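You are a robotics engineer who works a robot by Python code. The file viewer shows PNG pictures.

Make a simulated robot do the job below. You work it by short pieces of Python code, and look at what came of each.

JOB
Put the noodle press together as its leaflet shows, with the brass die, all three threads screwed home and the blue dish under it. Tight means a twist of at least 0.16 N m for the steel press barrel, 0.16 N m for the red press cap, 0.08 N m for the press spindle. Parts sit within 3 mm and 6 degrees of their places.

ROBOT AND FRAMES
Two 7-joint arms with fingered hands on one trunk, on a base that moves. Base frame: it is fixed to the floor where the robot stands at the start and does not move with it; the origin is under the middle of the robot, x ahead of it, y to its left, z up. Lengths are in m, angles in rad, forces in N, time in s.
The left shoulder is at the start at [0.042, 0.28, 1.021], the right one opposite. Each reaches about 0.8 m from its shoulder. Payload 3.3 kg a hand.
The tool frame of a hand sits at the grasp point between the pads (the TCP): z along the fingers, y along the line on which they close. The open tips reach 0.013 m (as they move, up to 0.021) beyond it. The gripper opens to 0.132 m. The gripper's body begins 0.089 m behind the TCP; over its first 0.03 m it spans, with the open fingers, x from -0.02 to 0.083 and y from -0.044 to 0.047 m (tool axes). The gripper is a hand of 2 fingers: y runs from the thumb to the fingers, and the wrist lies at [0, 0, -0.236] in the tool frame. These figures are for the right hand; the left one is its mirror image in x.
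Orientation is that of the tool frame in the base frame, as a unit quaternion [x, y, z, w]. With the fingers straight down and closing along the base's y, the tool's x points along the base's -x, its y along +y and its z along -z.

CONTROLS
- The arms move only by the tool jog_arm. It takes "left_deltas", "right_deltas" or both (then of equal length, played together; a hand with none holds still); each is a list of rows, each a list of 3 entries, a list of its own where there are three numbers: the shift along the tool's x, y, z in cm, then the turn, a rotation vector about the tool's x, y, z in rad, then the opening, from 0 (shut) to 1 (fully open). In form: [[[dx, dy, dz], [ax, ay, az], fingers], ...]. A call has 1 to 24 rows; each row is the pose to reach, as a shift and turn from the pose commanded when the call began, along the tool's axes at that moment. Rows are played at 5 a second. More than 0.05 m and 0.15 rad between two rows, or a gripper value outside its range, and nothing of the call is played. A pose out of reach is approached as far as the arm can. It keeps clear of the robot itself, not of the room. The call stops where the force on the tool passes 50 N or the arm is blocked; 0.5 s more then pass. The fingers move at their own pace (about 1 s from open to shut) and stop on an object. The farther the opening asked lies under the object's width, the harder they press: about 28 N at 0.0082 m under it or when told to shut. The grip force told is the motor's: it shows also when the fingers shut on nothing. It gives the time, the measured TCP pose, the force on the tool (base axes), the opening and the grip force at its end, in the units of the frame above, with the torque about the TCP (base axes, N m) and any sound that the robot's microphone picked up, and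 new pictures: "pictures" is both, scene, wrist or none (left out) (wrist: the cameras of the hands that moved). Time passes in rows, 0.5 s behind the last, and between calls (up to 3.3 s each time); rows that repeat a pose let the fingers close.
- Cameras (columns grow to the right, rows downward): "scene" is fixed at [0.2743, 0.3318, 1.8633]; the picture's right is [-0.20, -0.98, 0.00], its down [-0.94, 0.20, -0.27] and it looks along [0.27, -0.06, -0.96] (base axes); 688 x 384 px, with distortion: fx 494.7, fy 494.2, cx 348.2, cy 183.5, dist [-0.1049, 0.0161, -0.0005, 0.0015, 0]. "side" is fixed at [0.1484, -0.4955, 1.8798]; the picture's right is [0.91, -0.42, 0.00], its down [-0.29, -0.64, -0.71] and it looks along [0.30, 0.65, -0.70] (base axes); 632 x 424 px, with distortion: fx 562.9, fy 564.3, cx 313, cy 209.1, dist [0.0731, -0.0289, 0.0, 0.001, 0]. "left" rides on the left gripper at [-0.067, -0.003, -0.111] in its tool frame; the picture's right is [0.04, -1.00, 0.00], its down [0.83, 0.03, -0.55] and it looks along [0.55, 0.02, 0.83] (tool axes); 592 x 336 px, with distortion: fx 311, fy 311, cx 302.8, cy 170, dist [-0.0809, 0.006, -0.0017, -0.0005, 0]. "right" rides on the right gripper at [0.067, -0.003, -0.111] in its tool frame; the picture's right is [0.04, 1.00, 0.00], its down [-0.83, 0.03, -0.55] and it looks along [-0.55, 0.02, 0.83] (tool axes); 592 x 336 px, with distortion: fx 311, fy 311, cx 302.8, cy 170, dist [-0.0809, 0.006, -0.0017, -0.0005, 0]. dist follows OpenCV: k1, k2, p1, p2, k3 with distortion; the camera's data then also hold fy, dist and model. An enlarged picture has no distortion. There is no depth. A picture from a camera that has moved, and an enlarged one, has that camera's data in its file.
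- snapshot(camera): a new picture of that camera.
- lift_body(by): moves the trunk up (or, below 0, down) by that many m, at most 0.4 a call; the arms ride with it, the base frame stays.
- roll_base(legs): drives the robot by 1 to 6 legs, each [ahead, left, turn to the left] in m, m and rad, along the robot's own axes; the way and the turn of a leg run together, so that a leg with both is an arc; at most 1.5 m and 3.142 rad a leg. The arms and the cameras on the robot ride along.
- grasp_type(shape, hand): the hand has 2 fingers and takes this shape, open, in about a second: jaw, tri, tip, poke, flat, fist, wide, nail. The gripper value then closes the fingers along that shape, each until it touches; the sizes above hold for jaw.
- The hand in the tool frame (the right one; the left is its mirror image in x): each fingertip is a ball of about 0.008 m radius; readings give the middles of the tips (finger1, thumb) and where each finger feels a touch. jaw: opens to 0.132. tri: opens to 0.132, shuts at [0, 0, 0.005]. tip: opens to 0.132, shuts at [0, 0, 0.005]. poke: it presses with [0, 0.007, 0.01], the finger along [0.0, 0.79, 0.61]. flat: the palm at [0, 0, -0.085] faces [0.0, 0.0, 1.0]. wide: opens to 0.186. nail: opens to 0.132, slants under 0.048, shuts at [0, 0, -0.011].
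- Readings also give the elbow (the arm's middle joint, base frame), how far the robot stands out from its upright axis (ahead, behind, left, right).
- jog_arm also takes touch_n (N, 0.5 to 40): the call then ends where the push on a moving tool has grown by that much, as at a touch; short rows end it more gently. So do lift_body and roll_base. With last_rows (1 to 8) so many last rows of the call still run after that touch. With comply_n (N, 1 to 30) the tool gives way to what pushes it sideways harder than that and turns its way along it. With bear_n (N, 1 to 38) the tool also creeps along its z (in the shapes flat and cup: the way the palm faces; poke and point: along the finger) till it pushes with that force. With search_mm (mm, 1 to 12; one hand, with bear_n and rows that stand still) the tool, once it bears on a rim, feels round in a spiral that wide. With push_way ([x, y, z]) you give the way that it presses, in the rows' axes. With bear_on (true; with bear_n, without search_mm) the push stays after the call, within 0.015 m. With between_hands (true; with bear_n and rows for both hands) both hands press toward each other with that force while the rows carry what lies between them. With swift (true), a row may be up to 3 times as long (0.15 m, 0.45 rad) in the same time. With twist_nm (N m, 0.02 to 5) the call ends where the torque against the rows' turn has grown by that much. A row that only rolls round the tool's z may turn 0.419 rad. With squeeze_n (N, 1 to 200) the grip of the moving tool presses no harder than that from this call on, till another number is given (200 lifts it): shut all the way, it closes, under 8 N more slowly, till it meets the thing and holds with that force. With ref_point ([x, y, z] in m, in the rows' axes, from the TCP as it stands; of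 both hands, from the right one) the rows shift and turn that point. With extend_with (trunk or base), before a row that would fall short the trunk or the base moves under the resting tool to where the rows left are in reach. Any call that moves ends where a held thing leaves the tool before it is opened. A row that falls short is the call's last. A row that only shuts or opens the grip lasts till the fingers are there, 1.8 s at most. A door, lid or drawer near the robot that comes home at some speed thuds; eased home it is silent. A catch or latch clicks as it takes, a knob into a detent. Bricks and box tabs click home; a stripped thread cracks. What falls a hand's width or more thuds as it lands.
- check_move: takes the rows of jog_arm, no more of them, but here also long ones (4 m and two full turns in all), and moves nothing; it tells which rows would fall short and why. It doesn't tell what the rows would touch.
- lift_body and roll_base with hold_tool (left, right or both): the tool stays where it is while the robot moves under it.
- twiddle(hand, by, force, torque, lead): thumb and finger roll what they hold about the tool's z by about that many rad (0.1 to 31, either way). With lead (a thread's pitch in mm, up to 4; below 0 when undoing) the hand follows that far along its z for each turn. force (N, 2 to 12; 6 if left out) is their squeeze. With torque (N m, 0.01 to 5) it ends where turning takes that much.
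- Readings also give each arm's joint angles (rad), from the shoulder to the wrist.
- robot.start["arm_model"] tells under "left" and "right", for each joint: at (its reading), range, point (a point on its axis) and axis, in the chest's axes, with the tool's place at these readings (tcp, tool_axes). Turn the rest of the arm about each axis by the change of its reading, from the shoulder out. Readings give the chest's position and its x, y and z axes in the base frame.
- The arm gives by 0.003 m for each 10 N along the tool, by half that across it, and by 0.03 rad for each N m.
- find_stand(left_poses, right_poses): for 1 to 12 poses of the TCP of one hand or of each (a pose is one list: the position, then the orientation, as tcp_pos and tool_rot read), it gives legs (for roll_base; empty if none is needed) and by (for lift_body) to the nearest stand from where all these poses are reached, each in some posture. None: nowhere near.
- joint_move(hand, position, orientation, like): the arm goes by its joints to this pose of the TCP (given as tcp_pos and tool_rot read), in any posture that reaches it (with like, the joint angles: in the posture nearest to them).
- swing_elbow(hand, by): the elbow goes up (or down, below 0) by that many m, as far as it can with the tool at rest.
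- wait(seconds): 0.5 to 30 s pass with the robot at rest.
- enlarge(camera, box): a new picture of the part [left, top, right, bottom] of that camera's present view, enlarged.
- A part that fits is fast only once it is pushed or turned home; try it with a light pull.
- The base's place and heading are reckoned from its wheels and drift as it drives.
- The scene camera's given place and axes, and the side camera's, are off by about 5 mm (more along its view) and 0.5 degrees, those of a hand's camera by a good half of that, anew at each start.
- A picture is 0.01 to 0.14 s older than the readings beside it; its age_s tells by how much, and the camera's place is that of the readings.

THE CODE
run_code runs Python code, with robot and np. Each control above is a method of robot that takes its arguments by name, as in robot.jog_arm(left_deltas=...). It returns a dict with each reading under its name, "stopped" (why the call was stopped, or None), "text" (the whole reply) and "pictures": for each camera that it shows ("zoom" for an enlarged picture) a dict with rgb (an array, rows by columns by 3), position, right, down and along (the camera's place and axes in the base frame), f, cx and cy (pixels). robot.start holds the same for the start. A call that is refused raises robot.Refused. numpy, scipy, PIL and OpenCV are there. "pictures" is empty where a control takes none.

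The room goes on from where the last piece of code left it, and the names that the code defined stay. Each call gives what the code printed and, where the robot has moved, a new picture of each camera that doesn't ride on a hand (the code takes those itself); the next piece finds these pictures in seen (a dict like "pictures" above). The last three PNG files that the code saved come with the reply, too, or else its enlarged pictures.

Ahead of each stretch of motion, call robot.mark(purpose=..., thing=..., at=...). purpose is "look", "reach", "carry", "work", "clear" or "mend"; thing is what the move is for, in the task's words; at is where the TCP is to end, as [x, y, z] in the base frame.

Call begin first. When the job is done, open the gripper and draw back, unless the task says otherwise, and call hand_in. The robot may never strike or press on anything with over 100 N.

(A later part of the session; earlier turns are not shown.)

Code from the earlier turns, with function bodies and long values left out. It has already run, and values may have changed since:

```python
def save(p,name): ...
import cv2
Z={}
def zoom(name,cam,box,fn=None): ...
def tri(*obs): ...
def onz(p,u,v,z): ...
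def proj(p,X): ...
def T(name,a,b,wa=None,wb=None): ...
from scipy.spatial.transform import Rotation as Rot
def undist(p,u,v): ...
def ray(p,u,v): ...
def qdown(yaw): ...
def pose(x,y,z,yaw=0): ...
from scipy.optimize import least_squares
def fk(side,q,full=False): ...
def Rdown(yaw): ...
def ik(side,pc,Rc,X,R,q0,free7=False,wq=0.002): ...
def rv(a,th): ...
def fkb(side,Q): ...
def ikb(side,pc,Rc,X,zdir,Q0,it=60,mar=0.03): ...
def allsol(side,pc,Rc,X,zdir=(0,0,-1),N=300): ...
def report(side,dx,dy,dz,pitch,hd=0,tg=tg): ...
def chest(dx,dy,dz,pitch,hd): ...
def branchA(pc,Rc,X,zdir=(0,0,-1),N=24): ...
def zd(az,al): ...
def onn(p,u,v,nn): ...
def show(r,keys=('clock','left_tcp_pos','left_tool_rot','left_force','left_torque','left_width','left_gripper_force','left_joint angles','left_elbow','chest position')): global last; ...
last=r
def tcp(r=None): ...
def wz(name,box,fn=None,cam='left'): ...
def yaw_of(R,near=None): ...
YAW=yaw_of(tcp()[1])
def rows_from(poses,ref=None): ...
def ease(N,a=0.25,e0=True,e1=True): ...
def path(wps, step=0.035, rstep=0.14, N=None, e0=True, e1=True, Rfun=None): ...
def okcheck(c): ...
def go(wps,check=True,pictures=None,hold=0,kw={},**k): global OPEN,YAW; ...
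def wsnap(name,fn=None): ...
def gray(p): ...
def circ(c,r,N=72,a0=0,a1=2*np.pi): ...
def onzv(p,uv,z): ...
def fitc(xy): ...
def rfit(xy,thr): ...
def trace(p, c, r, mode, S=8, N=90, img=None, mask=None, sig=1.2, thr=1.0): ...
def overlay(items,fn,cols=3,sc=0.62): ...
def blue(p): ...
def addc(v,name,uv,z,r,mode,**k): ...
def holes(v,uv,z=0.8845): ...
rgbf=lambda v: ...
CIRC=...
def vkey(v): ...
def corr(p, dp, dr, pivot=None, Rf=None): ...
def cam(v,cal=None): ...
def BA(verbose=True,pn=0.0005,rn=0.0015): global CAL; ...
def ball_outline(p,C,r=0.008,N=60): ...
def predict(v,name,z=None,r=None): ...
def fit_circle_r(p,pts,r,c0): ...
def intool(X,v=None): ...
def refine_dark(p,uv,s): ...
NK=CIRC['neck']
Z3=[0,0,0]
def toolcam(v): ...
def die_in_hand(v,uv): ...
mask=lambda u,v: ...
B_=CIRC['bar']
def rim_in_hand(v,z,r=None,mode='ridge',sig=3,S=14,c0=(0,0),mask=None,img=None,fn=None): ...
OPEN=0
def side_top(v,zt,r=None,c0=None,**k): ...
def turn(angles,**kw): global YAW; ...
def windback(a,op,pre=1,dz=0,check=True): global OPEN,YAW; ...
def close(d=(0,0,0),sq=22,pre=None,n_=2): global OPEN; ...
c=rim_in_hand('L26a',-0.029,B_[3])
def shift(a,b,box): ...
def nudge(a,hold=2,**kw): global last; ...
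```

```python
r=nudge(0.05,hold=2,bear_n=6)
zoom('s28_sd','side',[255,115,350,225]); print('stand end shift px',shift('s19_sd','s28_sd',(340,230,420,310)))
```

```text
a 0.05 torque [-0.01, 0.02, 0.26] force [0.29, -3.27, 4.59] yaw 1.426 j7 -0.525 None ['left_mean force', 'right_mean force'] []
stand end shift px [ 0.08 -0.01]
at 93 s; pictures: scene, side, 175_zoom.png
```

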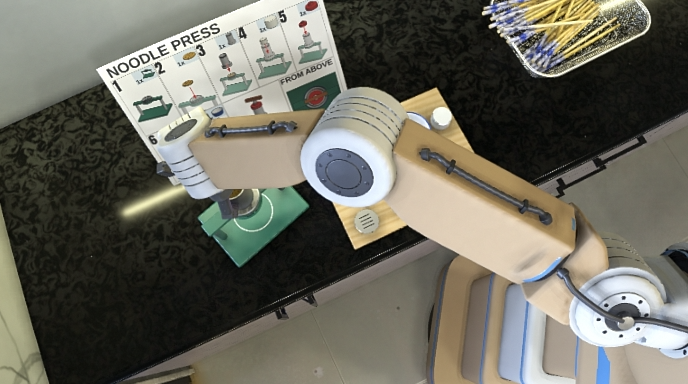

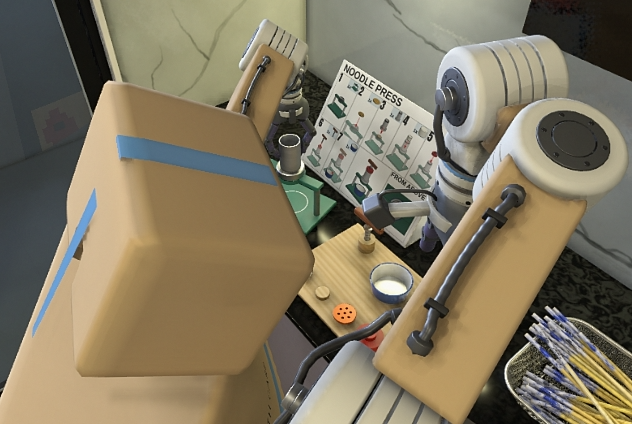

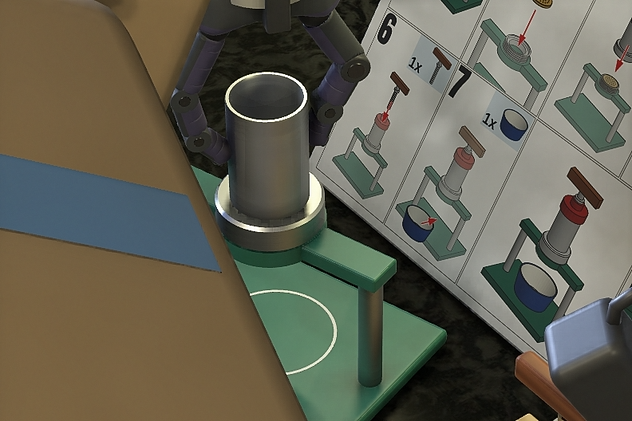

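```python
robot.mark(purpose='clear',thing='steel press barrel',at=[float(NK[0]),float(NK[1]),1.11])
r=robot.jog_arm(left_deltas=[[Z3,Z3,0.48]]); show(r); OPEN=0.48
PI=CIRC['pis']; YAW=yaw_of(tcp()[1],1.43)
robot.mark(purpose='reach',thing='white piston',at=[float(PI[0]),float(PI[1]),0.897])
r=go([(NK[0],NK[1],1.075,1.43,0.5),(0.543,0.465,1.112,1.45,0.5),(0.59,0.30,1.10,1.65,0.48),(0.648,0.075,0.99,1.85,0.46),(PI[0],PI[1],0.935,1.87,0.46),(PI[0],PI[1],0.897,1.87,0.45)],step=0.034)
wz('L30a',[200,70,420,220],'a.png')
c=rim_in_hand('L30a',-0.002,PI[3],mode='edge',img=rgbf('L30a'),sig=1.2,S=8,fn='b.png')
```

```text
stopped: None
clock 94.8 | tcp_pos [0.5399, 0.4815, 1.0422] | tool_rot [-0.659, 0.752, 0.003, -0.002] | force [0.5, -0.5, 0.1] | torque [0.02, 0.01, -0.02] | width 0.0637 | gripper_force 0.1 | joint angles [2.253, 1.112, 1.948, 0.963, 0.785, 0.766, -0.513] | elbow [0.4341, 0.2874, 1.4146] | chest position [0.1294, -0.181, 1.3556]
stopped: stopped in row 16 (right hand): the arm was blocked (arm near the robot's body); the commanded pose is now the measured one
clock 98.3 | tcp_pos [0.6353, 0.0949, 1.0051] | tool_rot [0.788, -0.616, -0.001, -0.001] | force [-0.1, 0.3, 0.3] | torque [0.02, -0.01, 0.02] | width 0.0605 | gripper_force 0.0 | joint angles [1.881, -0.044, 2.231, 1.714, 0.89, 0.218, 0.564] | elbow [0.5113, -0.0309, 1.4292] | chest position [0.1287, -0.1838, 1.3568]
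rows 19 yaw 1.815 tilt [-0.0003  0.0028]
L30a n 47 in tool mm [-2.0766 -0.0406 -6.3344] rms 0.08 | at z given [ 0.4712  0.0066 -2.    ] r 19.95
at 98 s; pictures: scene, side, a.png, b.png
```

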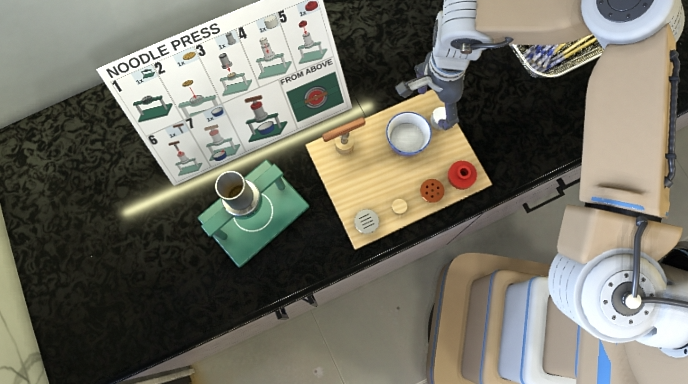

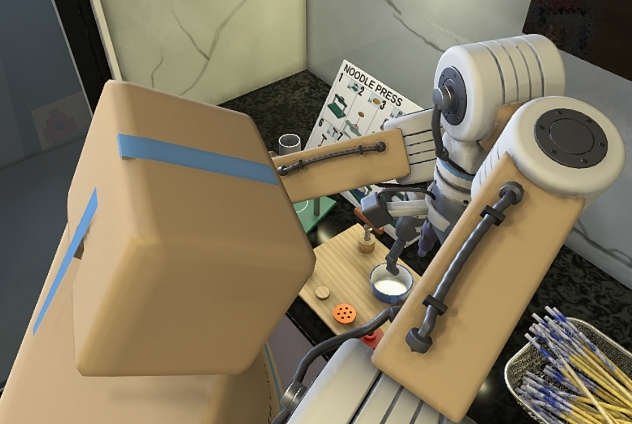

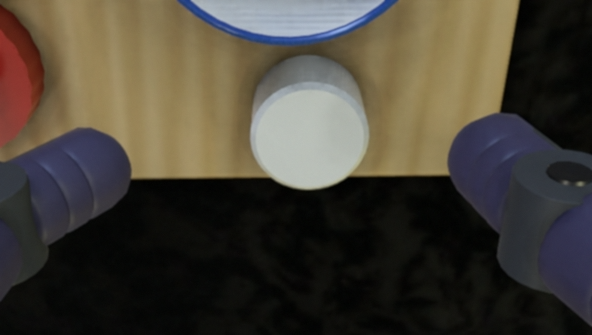

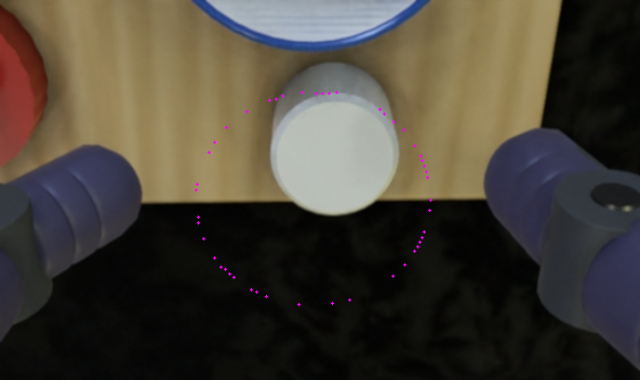

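```python
print(last['text'])
def rtcp(): return np.array(last['right_tcp_pos']),Rot.from_quat(last['right_tool_rot']).as_matrix()
pR,RR=rtcp()
tgt=np.array([0.36,-0.43,1.40])
rrows=rows_from([(pR+(tgt-pR)*s,RR,1.0) for s in ease(7)],ref=(pR,RR))
print(robot.check_move(right_deltas=rrows)['text'])
```

```text
clock: 98.3
left_tcp_pos: [0.6353, 0.0949, 1.0051]
left_tool_rot: [0.788, -0.616, -0.001, -0.001]
left_force: [-0.1, 0.3, 0.3]
left_torque: [0.02, -0.01, 0.02]
left_width: 0.0605
left_gripper_force: 0.0
left_shape: jaw
left_fingertips: [[0.0001, 0.0378, 0.0059], [-0.0005, -0.0392, 0.0046]]
left_joint angles: [1.881, -0.044, 2.231, 1.714, 0.89, 0.218, 0.564]
left_elbow: [0.5113, -0.0309, 1.4292]
right_tcp_pos: [0.4018, -0.2433, 1.4298]
right_tool_rot: [0.195, 0.981, 0.0, -0.001]
right_force: [-0.1, 0.1, -0.3]
right_torque: [-0.01, 0.01, -0.04]
right_width: 0.1321
right_gripper_force: 0.0
right_shape: jaw
right_fingertips: [[0.0002, 0.0742, 0.0054], [-0.0001, -0.0742, 0.0051]]
right_joint angles: [2.625, -0.335, -2.215, 0.801, 0.871, 1.871, -2.915]
right_elbow: [0.2174, -0.4004, 1.5809]
left joints allow a turn about the tool's z of: [3.665, -2.618]
trunk travel left (down, up): [-0.637, 0.124]
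robot x, y, heading: [0.1248, -0.1855, -0.393]
stands out: [0.43, 0.311, 0.534, 0.343]
chest position: [0.1287, -0.1838, 1.3568]
chest axes: [[0.9245, -0.3813, -0.0054], [0.3812, 0.9245, -0.0022], [0.0058, -0.0001, 1.0]]
stops so far: 1
stopped in row 16 (right hand): the arm was blocked (arm near the robot's body); the commanded pose is now the measured one
right hand would fall short: row 5, 6, 7 (row 5: joint 3, 5 at its end (1 is at the shoulder); short by 0.028 m and 0.0 rad; another posture of the arm reaches the last pose; with extend_with the robot looks for a place from which the rows are in reach)
right fingertips at the last pose, as now bent (base frame): [[0.386, -0.364, 1.395], [0.33, -0.501, 1.395]]
at 98 s; pictures: scene, side
```

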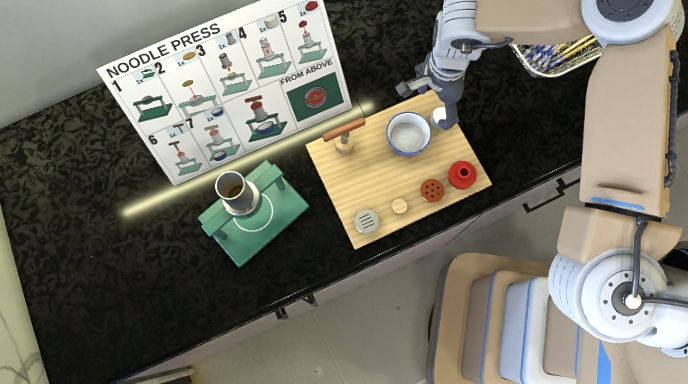

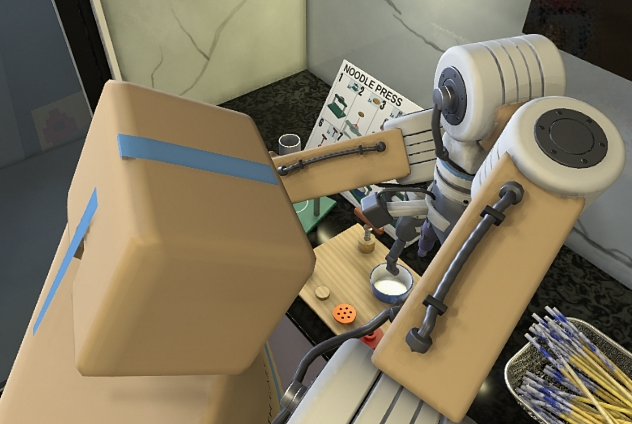

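```python
for tgt,dy in [((0.44,-0.43,1.42),-0.3),((0.42,-0.45,1.40),-0.4),((0.40,-0.42,1.43),-0.3),((0.43,-0.46,1.36),-0.4),((0.42,-0.40,1.40),0)]:
    tgt=np.array(tgt)
    rr_=rows_from([(pR+(tgt-pR)*s,Rot.from_euler('z',dy*s).as_matrix()@RR,1.0) for s in ease(7)],ref=(pR,RR))
    print(tgt,dy,robot.check_move(right_deltas=rr_)['text'])
```

```text
[ 0.44 -0.43  1.42] -0.3 every row is in reach
right fingertips at the last pose, as now bent (base frame): [[0.485, -0.376, 1.415], [0.391, -0.49, 1.415]]
[ 0.42 -0.45  1.4 ] -0.4 every row is in reach
right fingertips at the last pose, as now bent (base frame): [[0.471, -0.401, 1.395], [0.366, -0.505, 1.395]]
[ 0.4  -0.42  1.43] -0.3 every row is in reach
right fingertips at the last pose, as now bent (base frame): [[0.445, -0.366, 1.425], [0.351, -0.48, 1.425]]
[ 0.43 -0.46  1.36] -0.4 right hand would fall short: row 5, 6, 7 (row 5: joint 3, 5 at its end (1 is at the shoulder); short by 0.036 m and 0.07 rad; another posture of the arm reaches the last pose; with extend_with the robot looks for a place from which the rows are in reach)
right fingertips at the last pose, as now bent (base frame): [[0.481, -0.411, 1.355], [0.376, -0.515, 1.355]]
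[ 0.42 -0.4   1.4 ] 0 every row is in reach
right fingertips at the last pose, as now bent (base frame): [[0.446, -0.334, 1.395], [0.39, -0.471, 1.395]]
at 98 s; pictures: scene, side
```

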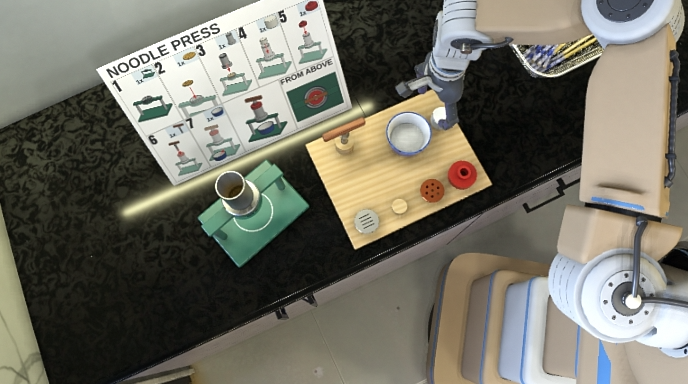

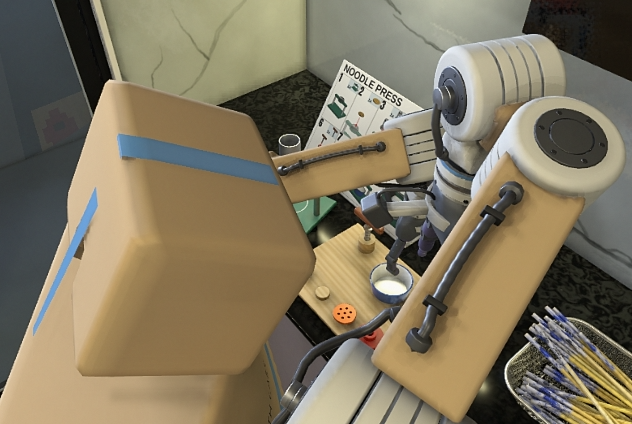

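```python
tgt=np.array([0.42,-0.45,1.41]); s_=np.r_[ease(7),1,1,1]
rrows=rows_from([(pR+(tgt-pR)*s,Rot.from_euler('z',-0.4*s).as_matrix()@RR,1.0) for s in s_],ref=(pR,RR))
ps,B=path([(0.651,0.056,0.955,1.87,0.46),(PI[0],PI[1],0.925,1.87,0.46),(PI[0],PI[1],0.897,1.87,0.45)],N=7)
p0,R0_=tcp(); lrows=rows_from([(p0,R0_,0.46)]*3+ps)
c=robot.check_move(left_deltas=lrows,right_deltas=rrows); print(c['text']); assert okcheck(c)
r=robot.jog_arm(left_deltas=lrows,right_deltas=rrows); show(r); OPEN=0.45; YAW=yaw_of(tcp()[1],1.87); print(r['right_tcp_pos'],r['right_elbow'])
wz('L31a',[200,70,420,220],'a.png')
c=rim_in_hand('L31a',-0.002,PI[3],mode='edge',img=rgbf('L31a'),sig=1.2,S=8,fn='b.png')
```

```text
every row is in reach
left fingertips at the last pose, as now bent (base frame): [[0.618, 0.041, 0.893], [0.692, 0.063, 0.893]]
right fingertips at the last pose, as now bent (base frame): [[0.471, -0.401, 1.405], [0.366, -0.505, 1.405]]
stopped: None
clock 101.5 | tcp_pos [0.6552, 0.0511, 0.8979] | tool_rot [0.805, -0.593, 0.0, -0.002] | force [-0.3, 0.8, 0.5] | torque [-0.02, -0.02, 0.0] | width 0.0589 | gripper_force 0.0 | joint angles [1.525, -0.079, 2.236, 1.344, 0.899, 0.089, 0.948] | elbow [0.5174, -0.0456, 1.3275] | chest position [0.1299, -0.1862, 1.3579]
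[0.4174, -0.4516, 1.413] [0.2046, -0.5186, 1.5839]
L31a n 86 in tool mm [-0.3784  1.7046 -2.7775] rms 0.11 | at z given [ 0.0734  1.7249 -2.    ] r 19.29
at 101 s; pictures: scene, side, a.png, b.png
```

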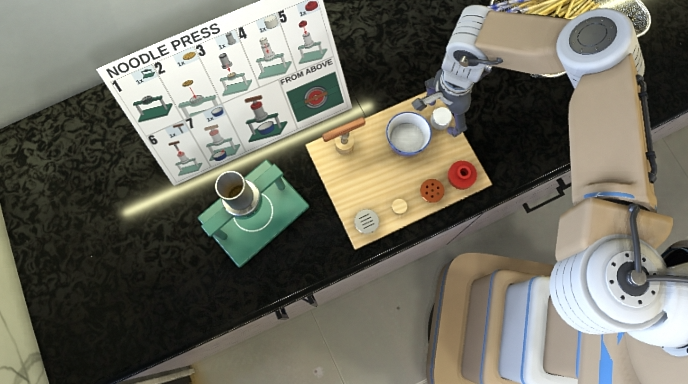

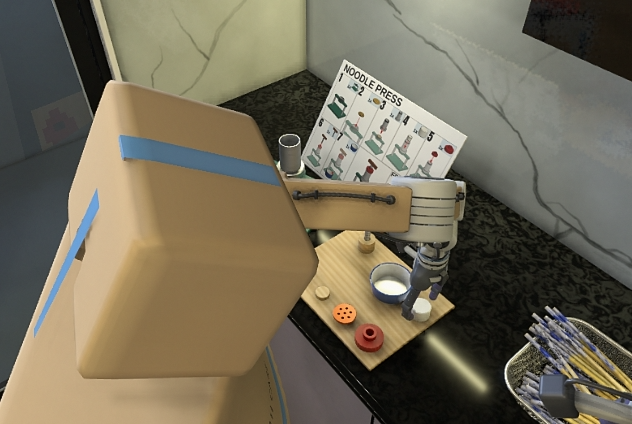

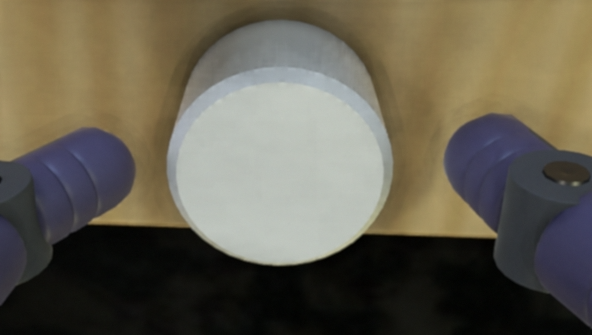

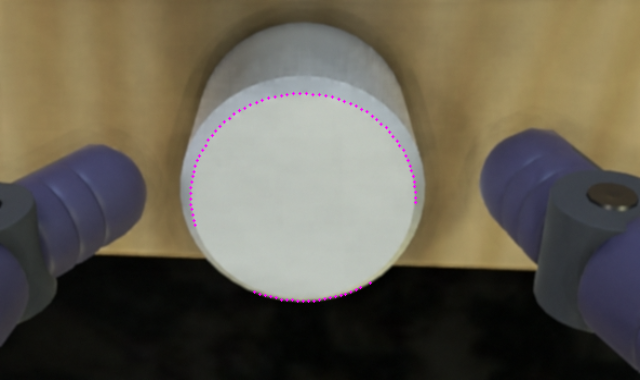

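```python
r=close((-0.01,0.13,0.03),sq=7,pre=0.42,n_=3)
wz('L32a',[200,70,420,220]); c=rim_in_hand('L32a',-0.002,PI[3],mode='edge',img=rgbf('L32a'),sig=1.2,S=6,mask=lambda u,v:v<200)
assert r.get('left_touch') and len(r['left_touch'])==2 and abs(c[0])<0.002
robot.mark(purpose='carry',thing='white piston',at=[float(NK[0]),float(NK[1]),1.088])
p0=tcp()[0]
r=go([(p0[0],p0[1],0.925,1.87,0),(0.645,0.075,1.01,2.05,0),(0.595,0.27,1.12,2.6,0),(0.548,0.45,1.145,3.1,0),(NK[0],NK[1],1.135,3.2,0)],step=0.03)
wz('L33a',[200,50,420,220],'a.png'); zoom('s33_sd','side',[255,95,335,165],'b.png')
```

```text
stopped: None
clock 103.3 | tcp_pos [0.6543, 0.0516, 0.8979] | tool_rot [0.805, -0.593, 0.0, -0.002] | force [0.3, 0.8, 0.0] | torque [0.0, -0.02, -0.01] | width 0.0374 | gripper_force 7.2 | joint angles [1.524, -0.08, 2.238, 1.346, 0.899, 0.086, 0.948] | elbow [0.5151, -0.0424, 1.3269] | chest position [0.1301, -0.1862, 1.3579]
touch [[-0.001, 0.0218, 0.0048], [0.0012, -0.0208, 0.0053]] mean [0.0, -0.15, 0.52]
L32a n 66 in tool mm [-0.0683  0.8764 -2.4728] rms 0.06 | at z given [ 0.2055  0.8851 -2.    ] r 19.23
stopped: None
clock 108.3 | tcp_pos [0.5374, 0.4791, 1.1339] | tool_rot [1.0, 0.028, -0.001, -0.002] | force [0.0, 0.0, -0.1] | torque [0.02, 0.01, -0.03] | width 0.037 | gripper_force 7.3 | joint angles [2.506, 1.009, 1.655, 0.937, 1.011, 0.885, 1.393] | elbow [0.4233, 0.282, 1.4613] | chest position [0.1291, -0.1825, 1.3579]
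rows 20 yaw 3.198 tilt [-0.0021  0.0039]
at 108 s; pictures: scene, side, a.png, b.png
```

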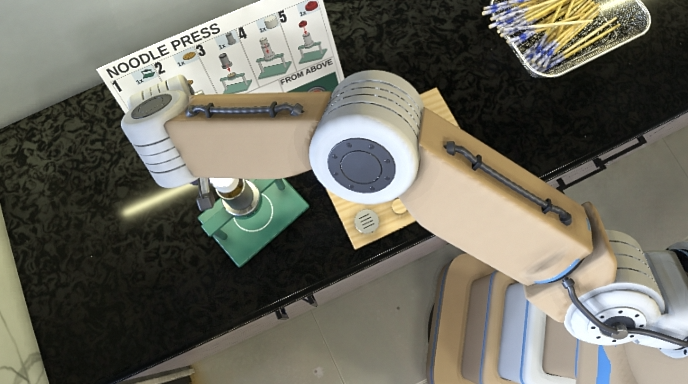

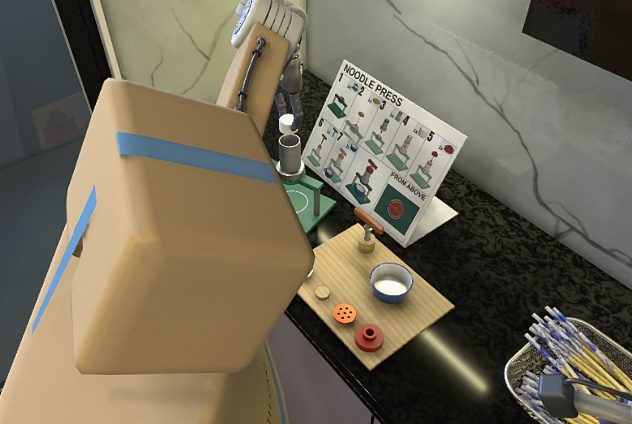

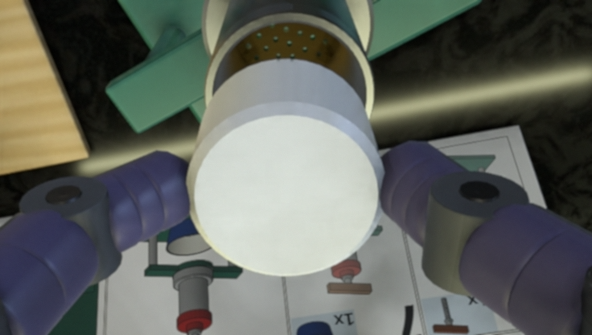

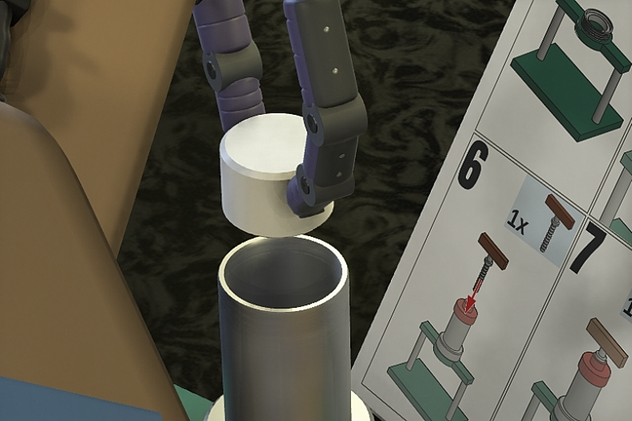

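```python
cp=rim_in_hand('L33a',-0.002,PI[3],mode='edge',img=rgbf('L33a'),sig=1.2,S=6,mask=lambda u,v:v<215)
cb=rim_in_hand('L33a',0.060,B_[3],mode='ridge',sig=2.5,S=16,c0=(0.002,0),mask=lambda u,v:v<100 and (abs(u-288)>62 or v<45),fn='b.png')
for v in ('L32a','L33a'):
    p=toolcam(v); 
    pts,c,r_=trace(p,[0,-0.0008,-0.0265],0.0212,'edge',img=rgbf(v),S=6,N=160,mask=lambda u,w:w<(75 if v=='L32a' else 105)); print(v,'bottom',c*[1e3,-1e3,-1e3],r_,len(pts))
    print('  fixed r',least_squares(lambda c_:np.linalg.norm(onzv(p,pts,-0.0265)[:,:2]-c_,axis=1)-0.0212,[0,0],x_scale=1e-3).x*[1e3,-1e3])
p=cam('s33_sd'); X=np.array([0.538,0.480,1.137])
pts,c,r_=trace(p,X,PI[3],'edge',img=rgbf('s33_sd'),S=6,mask=lambda u,v:u<295); print('side: piston lateral',(c[:2]-NK[:2])@[0.928,-0.372],c,r_)
side_top('s33_sd',1.0742)
```

```text
L33a n 66 in tool mm [ 0.0625  0.847  -2.6486] rms 0.03 | at z given [ 0.4416  0.8586 -2.    ] r 19.27
L33a n 60 in tool mm [ 1.2264 -0.1951 58.4969] rms 0.11 | at z given [ 1.7907 -0.1869 60.    ] r 23.94
L32a bottom [ 0.2777  1.0347 26.5   ] 0.021178004143818797 56
  fixed r [0.3038 1.0351]
L33a bottom [ 0.3476  0.9813 26.5   ] 0.021303229843562883 49
  fixed r [0.2292 0.9727]
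side: piston lateral -0.0009771596829363162 [0.5384 0.4781 1.137 ] 0.019057311355349556
s33_sd top z on axis 1.0742 lateral mm -0.04 r 0.0239
at 108 s; pictures: b.png
```

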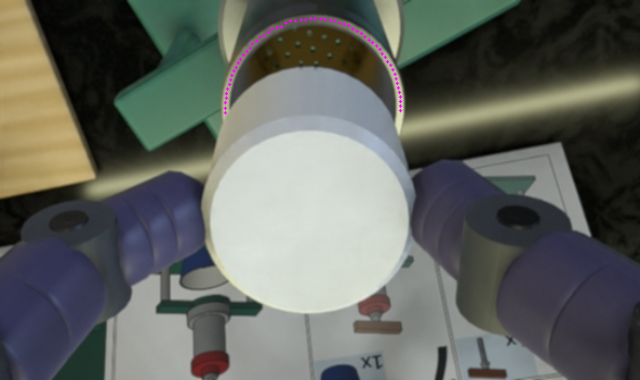

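```python
zs=[0.5,1.2,1.9,2.5,2.9,3.3,3.7,4.1,4.4,4.6,4.75,4.9,5.05]
rows=[[[0.14*min(1,z/1.5),-0.11*min(1,z/1.5),z],Z3,0.0] for z in zs]
r=robot.jog_arm(left_deltas=rows,touch_n=3); show(r)
wz('L34a',[200,50,420,220],'a.png'); zoom('s34_sd','side',[255,105,335,175],'b.png')
cp=rim_in_hand('L34a',-0.002,PI[3],mode='edge',img=rgbf('L34a'),sig=1.2,S=6,mask=lambda u,v:v<215)
```

```text
stopped: None
clock 111.4 | tcp_pos [0.5415, 0.4822, 1.0861] | tool_rot [1.0, 0.027, 0.0, -0.001] | force [-0.4, -1.2, 1.2] | torque [-0.06, -0.01, 0.02] | width 0.037 | gripper_force 6.8 | joint angles [2.347, 1.077, 1.785, 0.925, 0.948, 0.799, 1.356] | elbow [0.4301, 0.284, 1.4333] | chest position [0.1291, -0.183, 1.3579]
L34a n 66 in tool mm [ 0.0474  0.9176 -2.6868] rms 0.03 | at z given [ 0.4487  0.9304 -2.    ] r 19.27
at 111 s; pictures: scene, side, a.png, b.png
```

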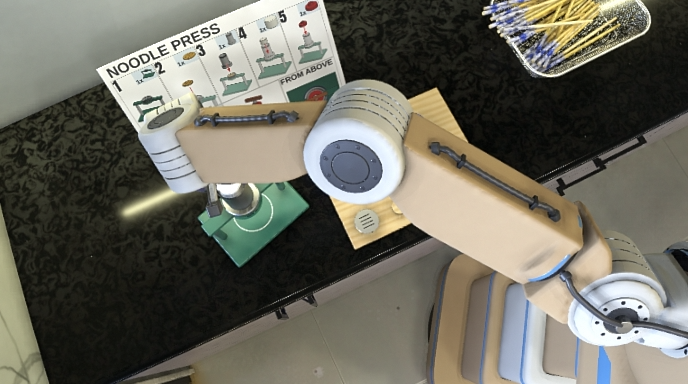

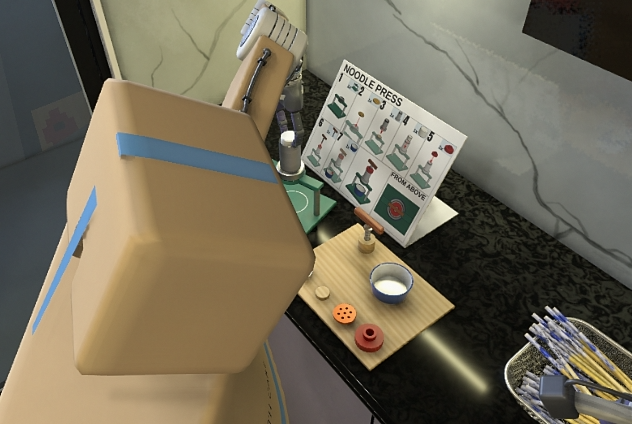

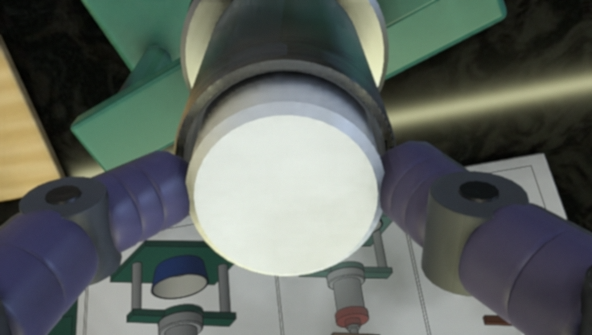

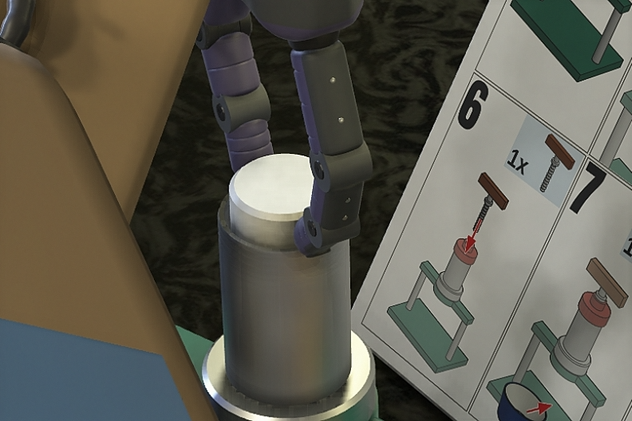

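```python
robot.mark(purpose='clear',thing='white piston',at=[float(NK[0]),float(NK[1]),1.087])
r=robot.jog_arm(left_deltas=[[[0,0,-0.1],Z3,0.42],[[0,0,-0.15],Z3,0.42]]); show(r); OPEN=0.42; print(r['text'][-200:])
wz('L35a',[215,50,400,200],'a.png'); zoom('s35_sc','scene',[205,160,275,225],'b.png')
```

```text
stopped: None
clock 112.3 | tcp_pos [0.5413, 0.4831, 1.0858] | tool_rot [1.0, 0.028, 0.0, -0.001] | force [-0.5, -0.5, -0.4] | torque [0.01, -0.01, 0.02] | width 0.0545 | gripper_force 0.1 | joint angles [2.347, 1.079, 1.789, 0.922, 0.946, 0.803, 1.358] | elbow [0.4305, 0.2824, 1.4319] | chest position [0.1293, -0.1827, 1.3578]
5, -0.393]
stands out: [0.435, 0.311, 0.843, 0.343]
chest position: [0.1293, -0.1827, 1.3578]
chest axes: [[0.9245, -0.3811, -0.0051], [0.3811, 0.9245, -0.0026], [0.0057, 0.0005, 1.0]]
stops so far: 1
at 112 s; pictures: scene, side, a.png, b.png
```

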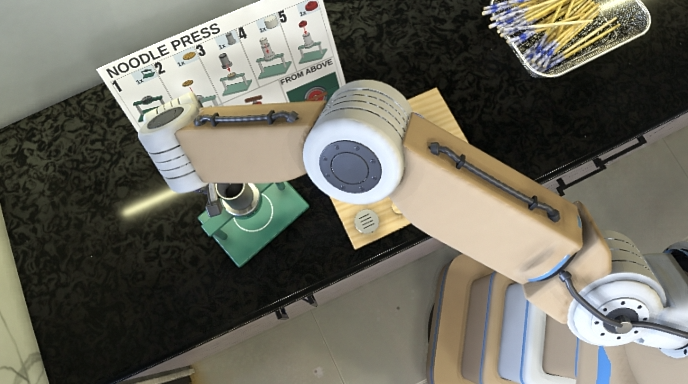

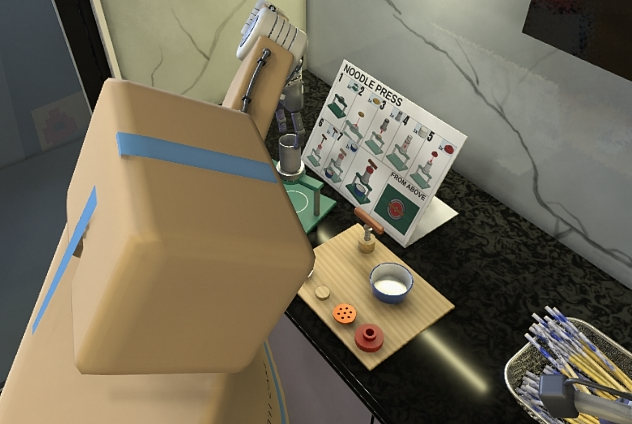

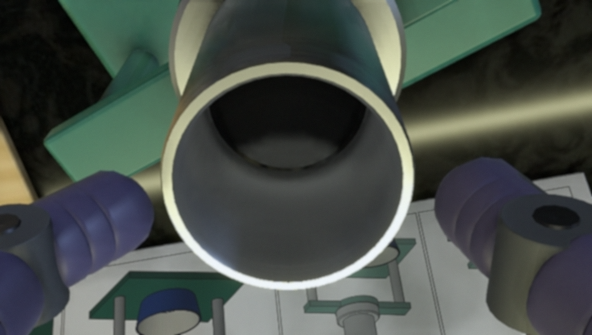

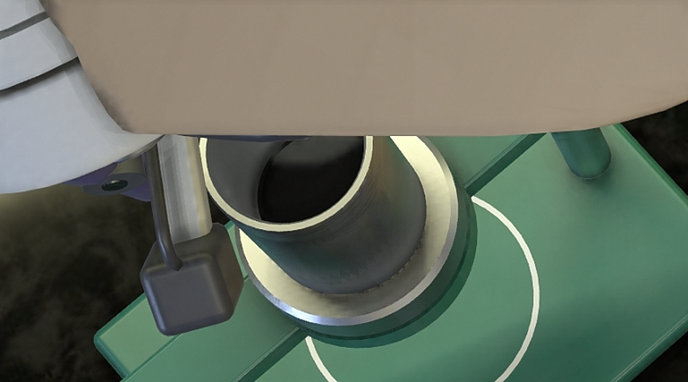

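```python
cb=rim_in_hand('L35a',0.012,B_[3],sig=2.5,S=10)
p=toolcam('L35a'); o,d=ray(p,286,167); s=(cb[0]+0.0212-o[0])/d[0]; print('piston chamfer edge below rim',-(o+s*d)[2]-cb[2],'expected',1.0742-(0.9885+0.0048+0.031-0.002))
q=dict(p); q['rgb']=np.clip(255*(p['rgb']/255.)**0.5,0,255).astype(np.uint8)
overlay([(q,[proj(p,circ([cb[0],-cb[1],-cb[2]-dz],rr,70)) for dz,rr in ((0.050,0.0192),(0.052,0.0212))])],'a.png',cols=1,sc=1.3)
CP=CIRC['boss']; YAW=yaw_of(tcp()[1],3.2)
p=cam('cap_sd'); overlay([(p,[proj(p,circ([CP[0],CP[1],z],rr,70)) for z,rr in ((0.885,0.0295),(0.867,0.0295))])],'b.png',cols=1,sc=1.2)
wps=[(NK[0],NK[1]-0.004,1.108,3.2,0.45),(0.535,0.30,1.09,3.55,0.55),(0.525,0.075,0.97,4.2,0.6),(CP[0],CP[1],0.915,4.3,0.6),(CP[0],CP[1],0.8835,4.3,0.57)]
ps,B=path(wps,step=0.034); print(len(ps),robot.check_move(left_deltas=rows_from(ps))['text'])
```

```text
L35a n 119 in tool mm [-0.5864  1.4648 12.0473] rms 0.07 | at z given [-0.6102  1.4638 12.    ] r 23.72
piston chamfer edge below rim 0.05499652784523722 expected 0.05190000000000006
18 left hand would fall short: row 17, 18 (row 17: joint 3, 7 at its end (1 is at the shoulder); short by 0.019 m and 0.017 rad; another posture of the arm reaches the last pose; with extend_with the robot looks for a place from which the rows are in reach)
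left fingertips at the last pose, as now bent (base frame): [[0.556, 0.024, 0.879], [0.49, 0.053, 0.879]]
at 112 s; pictures: scene, side, a.png, b.png
```

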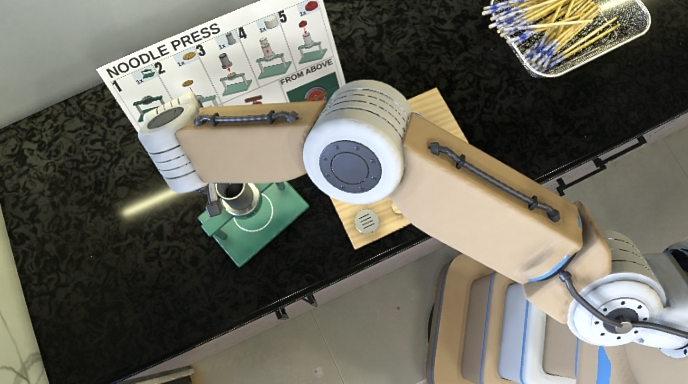

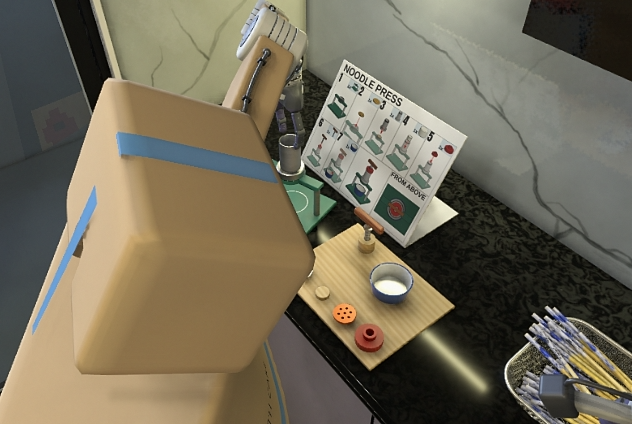

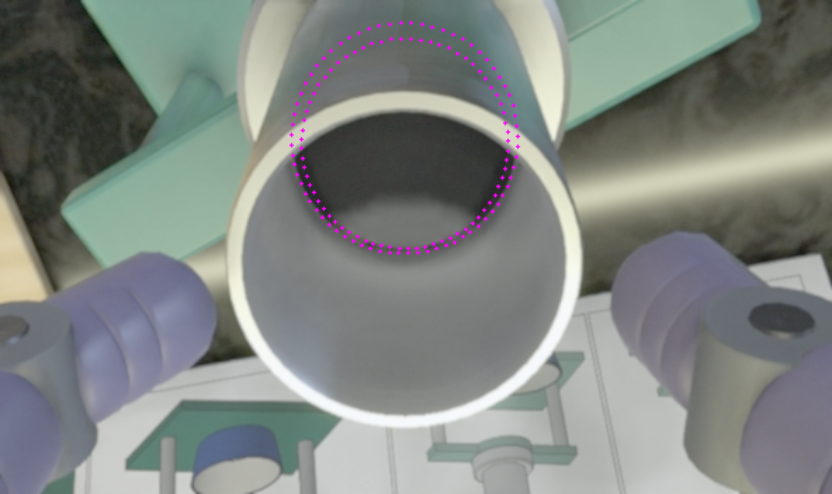

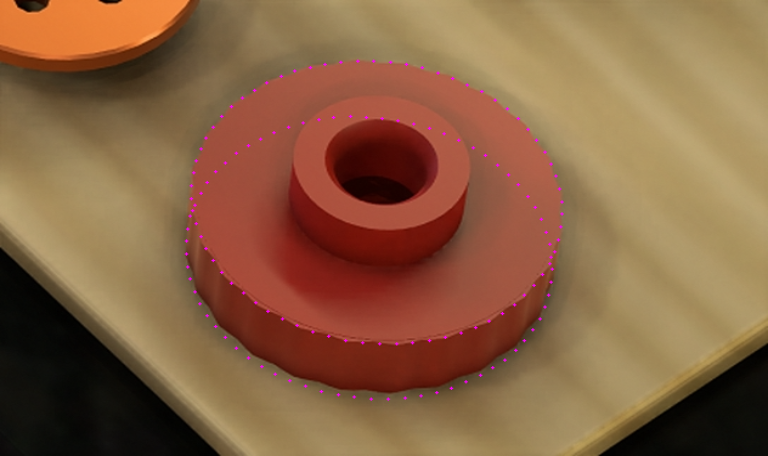

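```python
for yw in (4.15,4.05,2.7,2.4):
    wps=[(NK[0],NK[1]-0.004,1.108,3.2,0.45),(0.535,0.30,1.09,3.2+(yw-3.2)*0.35,0.55),(0.525,0.075,0.97,3.2+(yw-3.2)*0.9,0.6),(CP[0],CP[1],0.915,yw,0.6),(CP[0],CP[1],0.884,yw,0.57)]
    ps,B=path(wps,step=0.034); print(yw,len(ps),robot.check_move(left_deltas=rows_from(ps))['text'])
```

```text
4.15 18 every row is in reach
left fingertips at the last pose, as now bent (base frame): [[0.554, 0.019, 0.88], [0.493, 0.058, 0.879]]
4.05 18 every row is in reach
left fingertips at the last pose, as now bent (base frame): [[0.552, 0.016, 0.88], [0.495, 0.061, 0.879]]
2.7 18 every row is in reach
left fingertips at the last pose, as now bent (base frame): [[0.508, 0.006, 0.88], [0.539, 0.071, 0.879]]
2.4 18 every row is in reach
left fingertips at the last pose, as now bent (base frame): [[0.499, 0.012, 0.88], [0.547, 0.065, 0.88]]
at 112 s; pictures: scene, side
```

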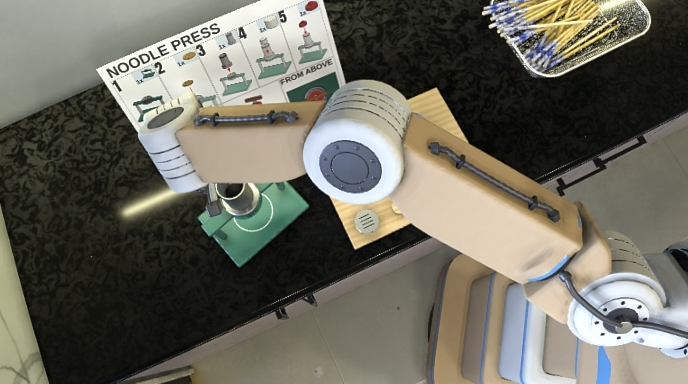

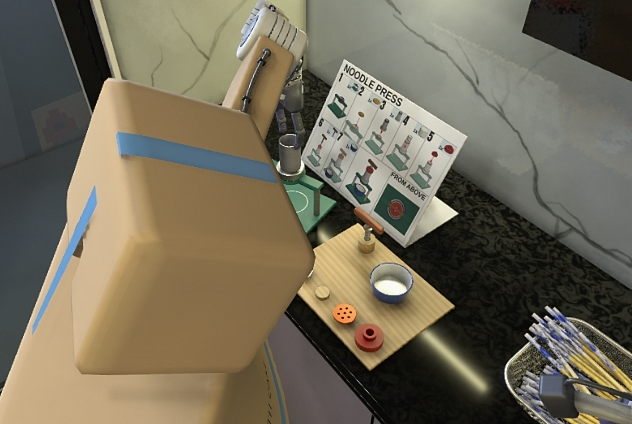

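```python
yw=4.05
robot.mark(purpose='reach',thing='red press cap',at=[float(CP[0]),float(CP[1]),0.884])
wps=[(NK[0],NK[1]-0.004,1.108,3.2,0.45),(0.535,0.30,1.09,3.2+(yw-3.2)*0.35,0.55),(0.525,0.075,0.97,3.2+(yw-3.2)*0.9,0.6),(CP[0],CP[1],0.915,yw,0.6),(CP[0],CP[1],0.886,yw,0.57)]
r=go(wps,step=0.034)
wz('L36a',[190,65,430,230],'a.png')
cc=rim_in_hand('L36a',-0.011,CP[3],mode='edge',img=rgbf('L36a'),sig=1.2,S=12,fn='b.png')
```

```text
stopped: None
clock 117.0 | tcp_pos [0.5223, 0.0385, 0.8866] | tool_rot [0.899, 0.438, -0.001, 0.002] | force [0.3, 0.1, -0.2] | torque [0.0, -0.01, 0.01] | width 0.0759 | gripper_force 0.0 | joint angles [1.632, -0.22, 2.487, 1.957, 0.695, -0.25, 2.845] | elbow [0.4982, -0.0838, 1.3481] | chest position [0.129, -0.1848, 1.3539]
rows 18 yaw 4.048 tilt [-0.     -0.0045]
L36a n 119 in tool mm [  0.9534  -0.6454 -10.9642] rms 0.05 | at z given [  0.9306  -0.6454 -11.    ] r 13.97
at 117 s; pictures: scene, side, a.png, b.png
```

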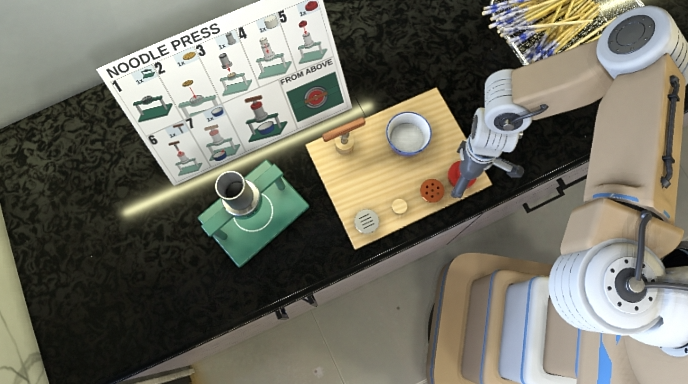

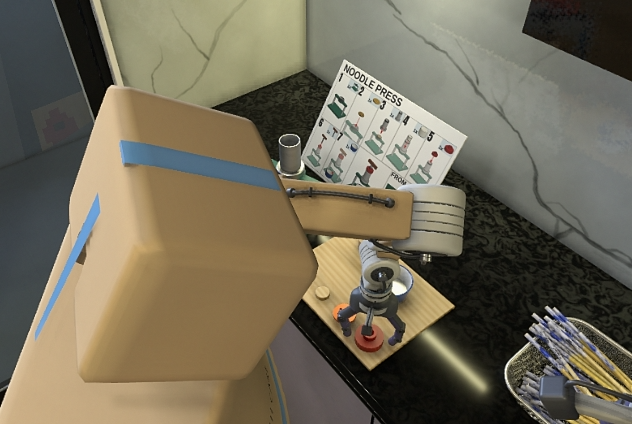

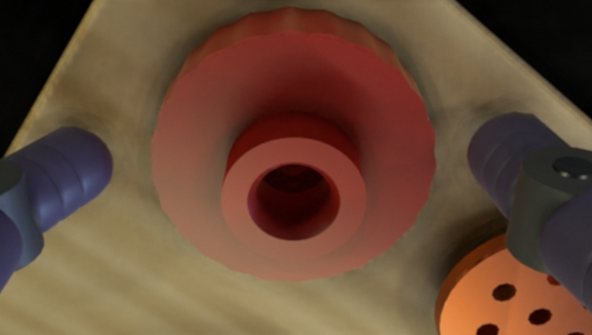

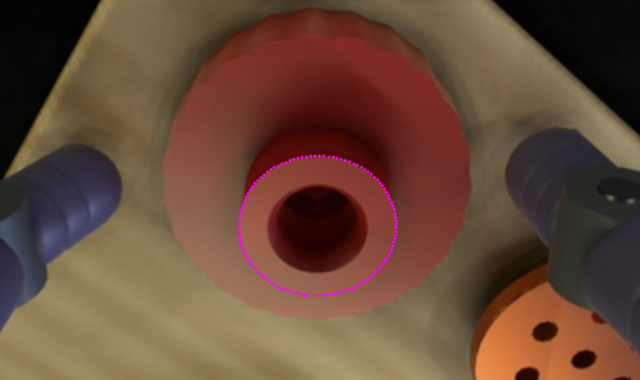

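```python
r=close((0.095,-0.09,0.25),sq=15,pre=0.52,n_=3)
wz('L37a',[190,65,430,230],'a.png')
cc=rim_in_hand('L37a',-0.0135,CP[3],mode='edge',img=rgbf('L37a'),sig=1.2,S=8); print(r['left_fingertips'])
```

```text
stopped: None
clock 118.9 | tcp_pos [0.5222, 0.0395, 0.8846] | tool_rot [0.899, 0.438, -0.001, 0.002] | force [0.7, -0.1, -0.4] | torque [-0.02, -0.03, -0.03] | width 0.0529 | gripper_force 15.5 | joint angles [1.623, -0.216, 2.487, 1.953, 0.693, -0.255, 2.841] | elbow [0.4972, -0.0871, 1.3465] | chest position [0.1289, -0.1847, 1.3539]
touch [[-0.0001, 0.0292, 0.0044], [-0.0001, -0.0284, 0.0059]] mean [-0.11, -0.09, -0.33]
L37a n 119 in tool mm [ -0.1157   0.2628 -13.1494] rms 0.06 | at z given [ -0.3419   0.258  -13.5   ] r 13.93
[[0.0004, 0.0343, 0.005], [0.0008, -0.0348, 0.0043]]
at 119 s; pictures: scene, side, a.png
```

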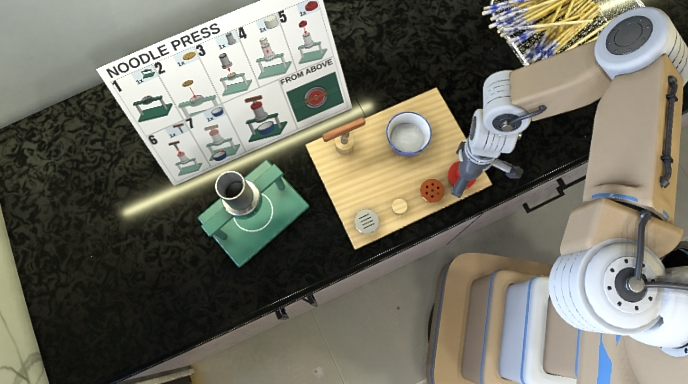

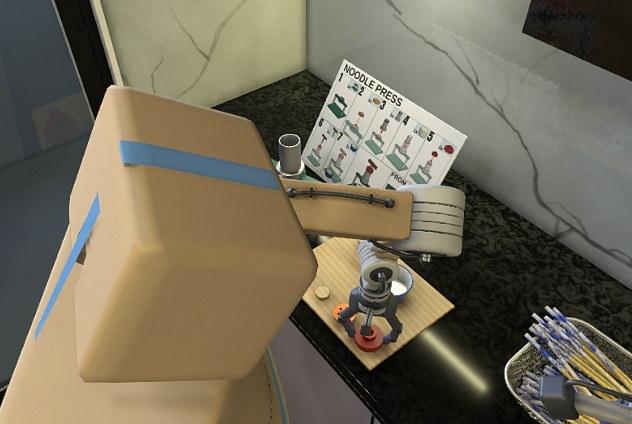

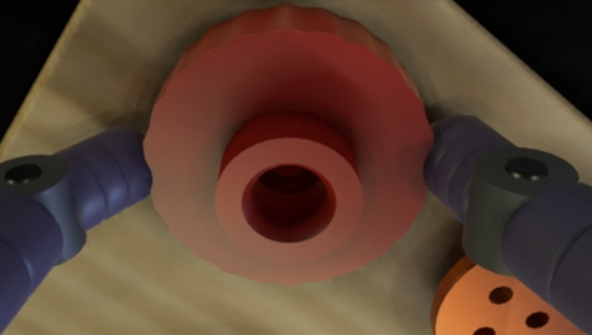

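```python
robot.mark(purpose='carry',thing='red press cap',at=[float(NK[0]),float(NK[1]),1.085])
p0=tcp()[0]
r=go([(p0[0],p0[1]+0.001,0.912,4.05,0),(0.526,0.09,0.985,4.12,0),(0.535,0.30,1.105,4.45,0),(0.540,0.45,1.132,4.62,0),(NK[0],NK[1],1.125,4.65,0)],step=0.03)
wz('L38a',[190,40,430,230],'a.png'); zoom('s38_sd','side',[255,95,335,165],'b.png')
cc=rim_in_hand('L38a',-0.0131,CP[3],mode='edge',img=rgbf('L38a'),sig=1.2,S=6)
```

```text
stopped: None
clock 123.2 | tcp_pos [0.5404, 0.4837, 1.1256] | tool_rot [0.728, 0.686, 0.0, 0.002] | force [-0.5, 1.0, -2.0] | torque [0.0, 0.0, -0.02] | width 0.0523 | gripper_force 15.0 | joint angles [2.541, 1.011, 1.716, 0.981, 0.862, 0.913, 2.737] | elbow [0.421, 0.2803, 1.4634] | chest position [0.1278, -0.1819, 1.3569]
rows 19 yaw 4.653 tilt [ 0.0027 -0.0029]
L38a n 118 in tool mm [  0.2413   0.5559 -12.9818] rms 0.05 | at z given [  0.1648   0.5539 -13.1   ] r 13.96
at 123 s; pictures: scene, side, a.png, b.png
```

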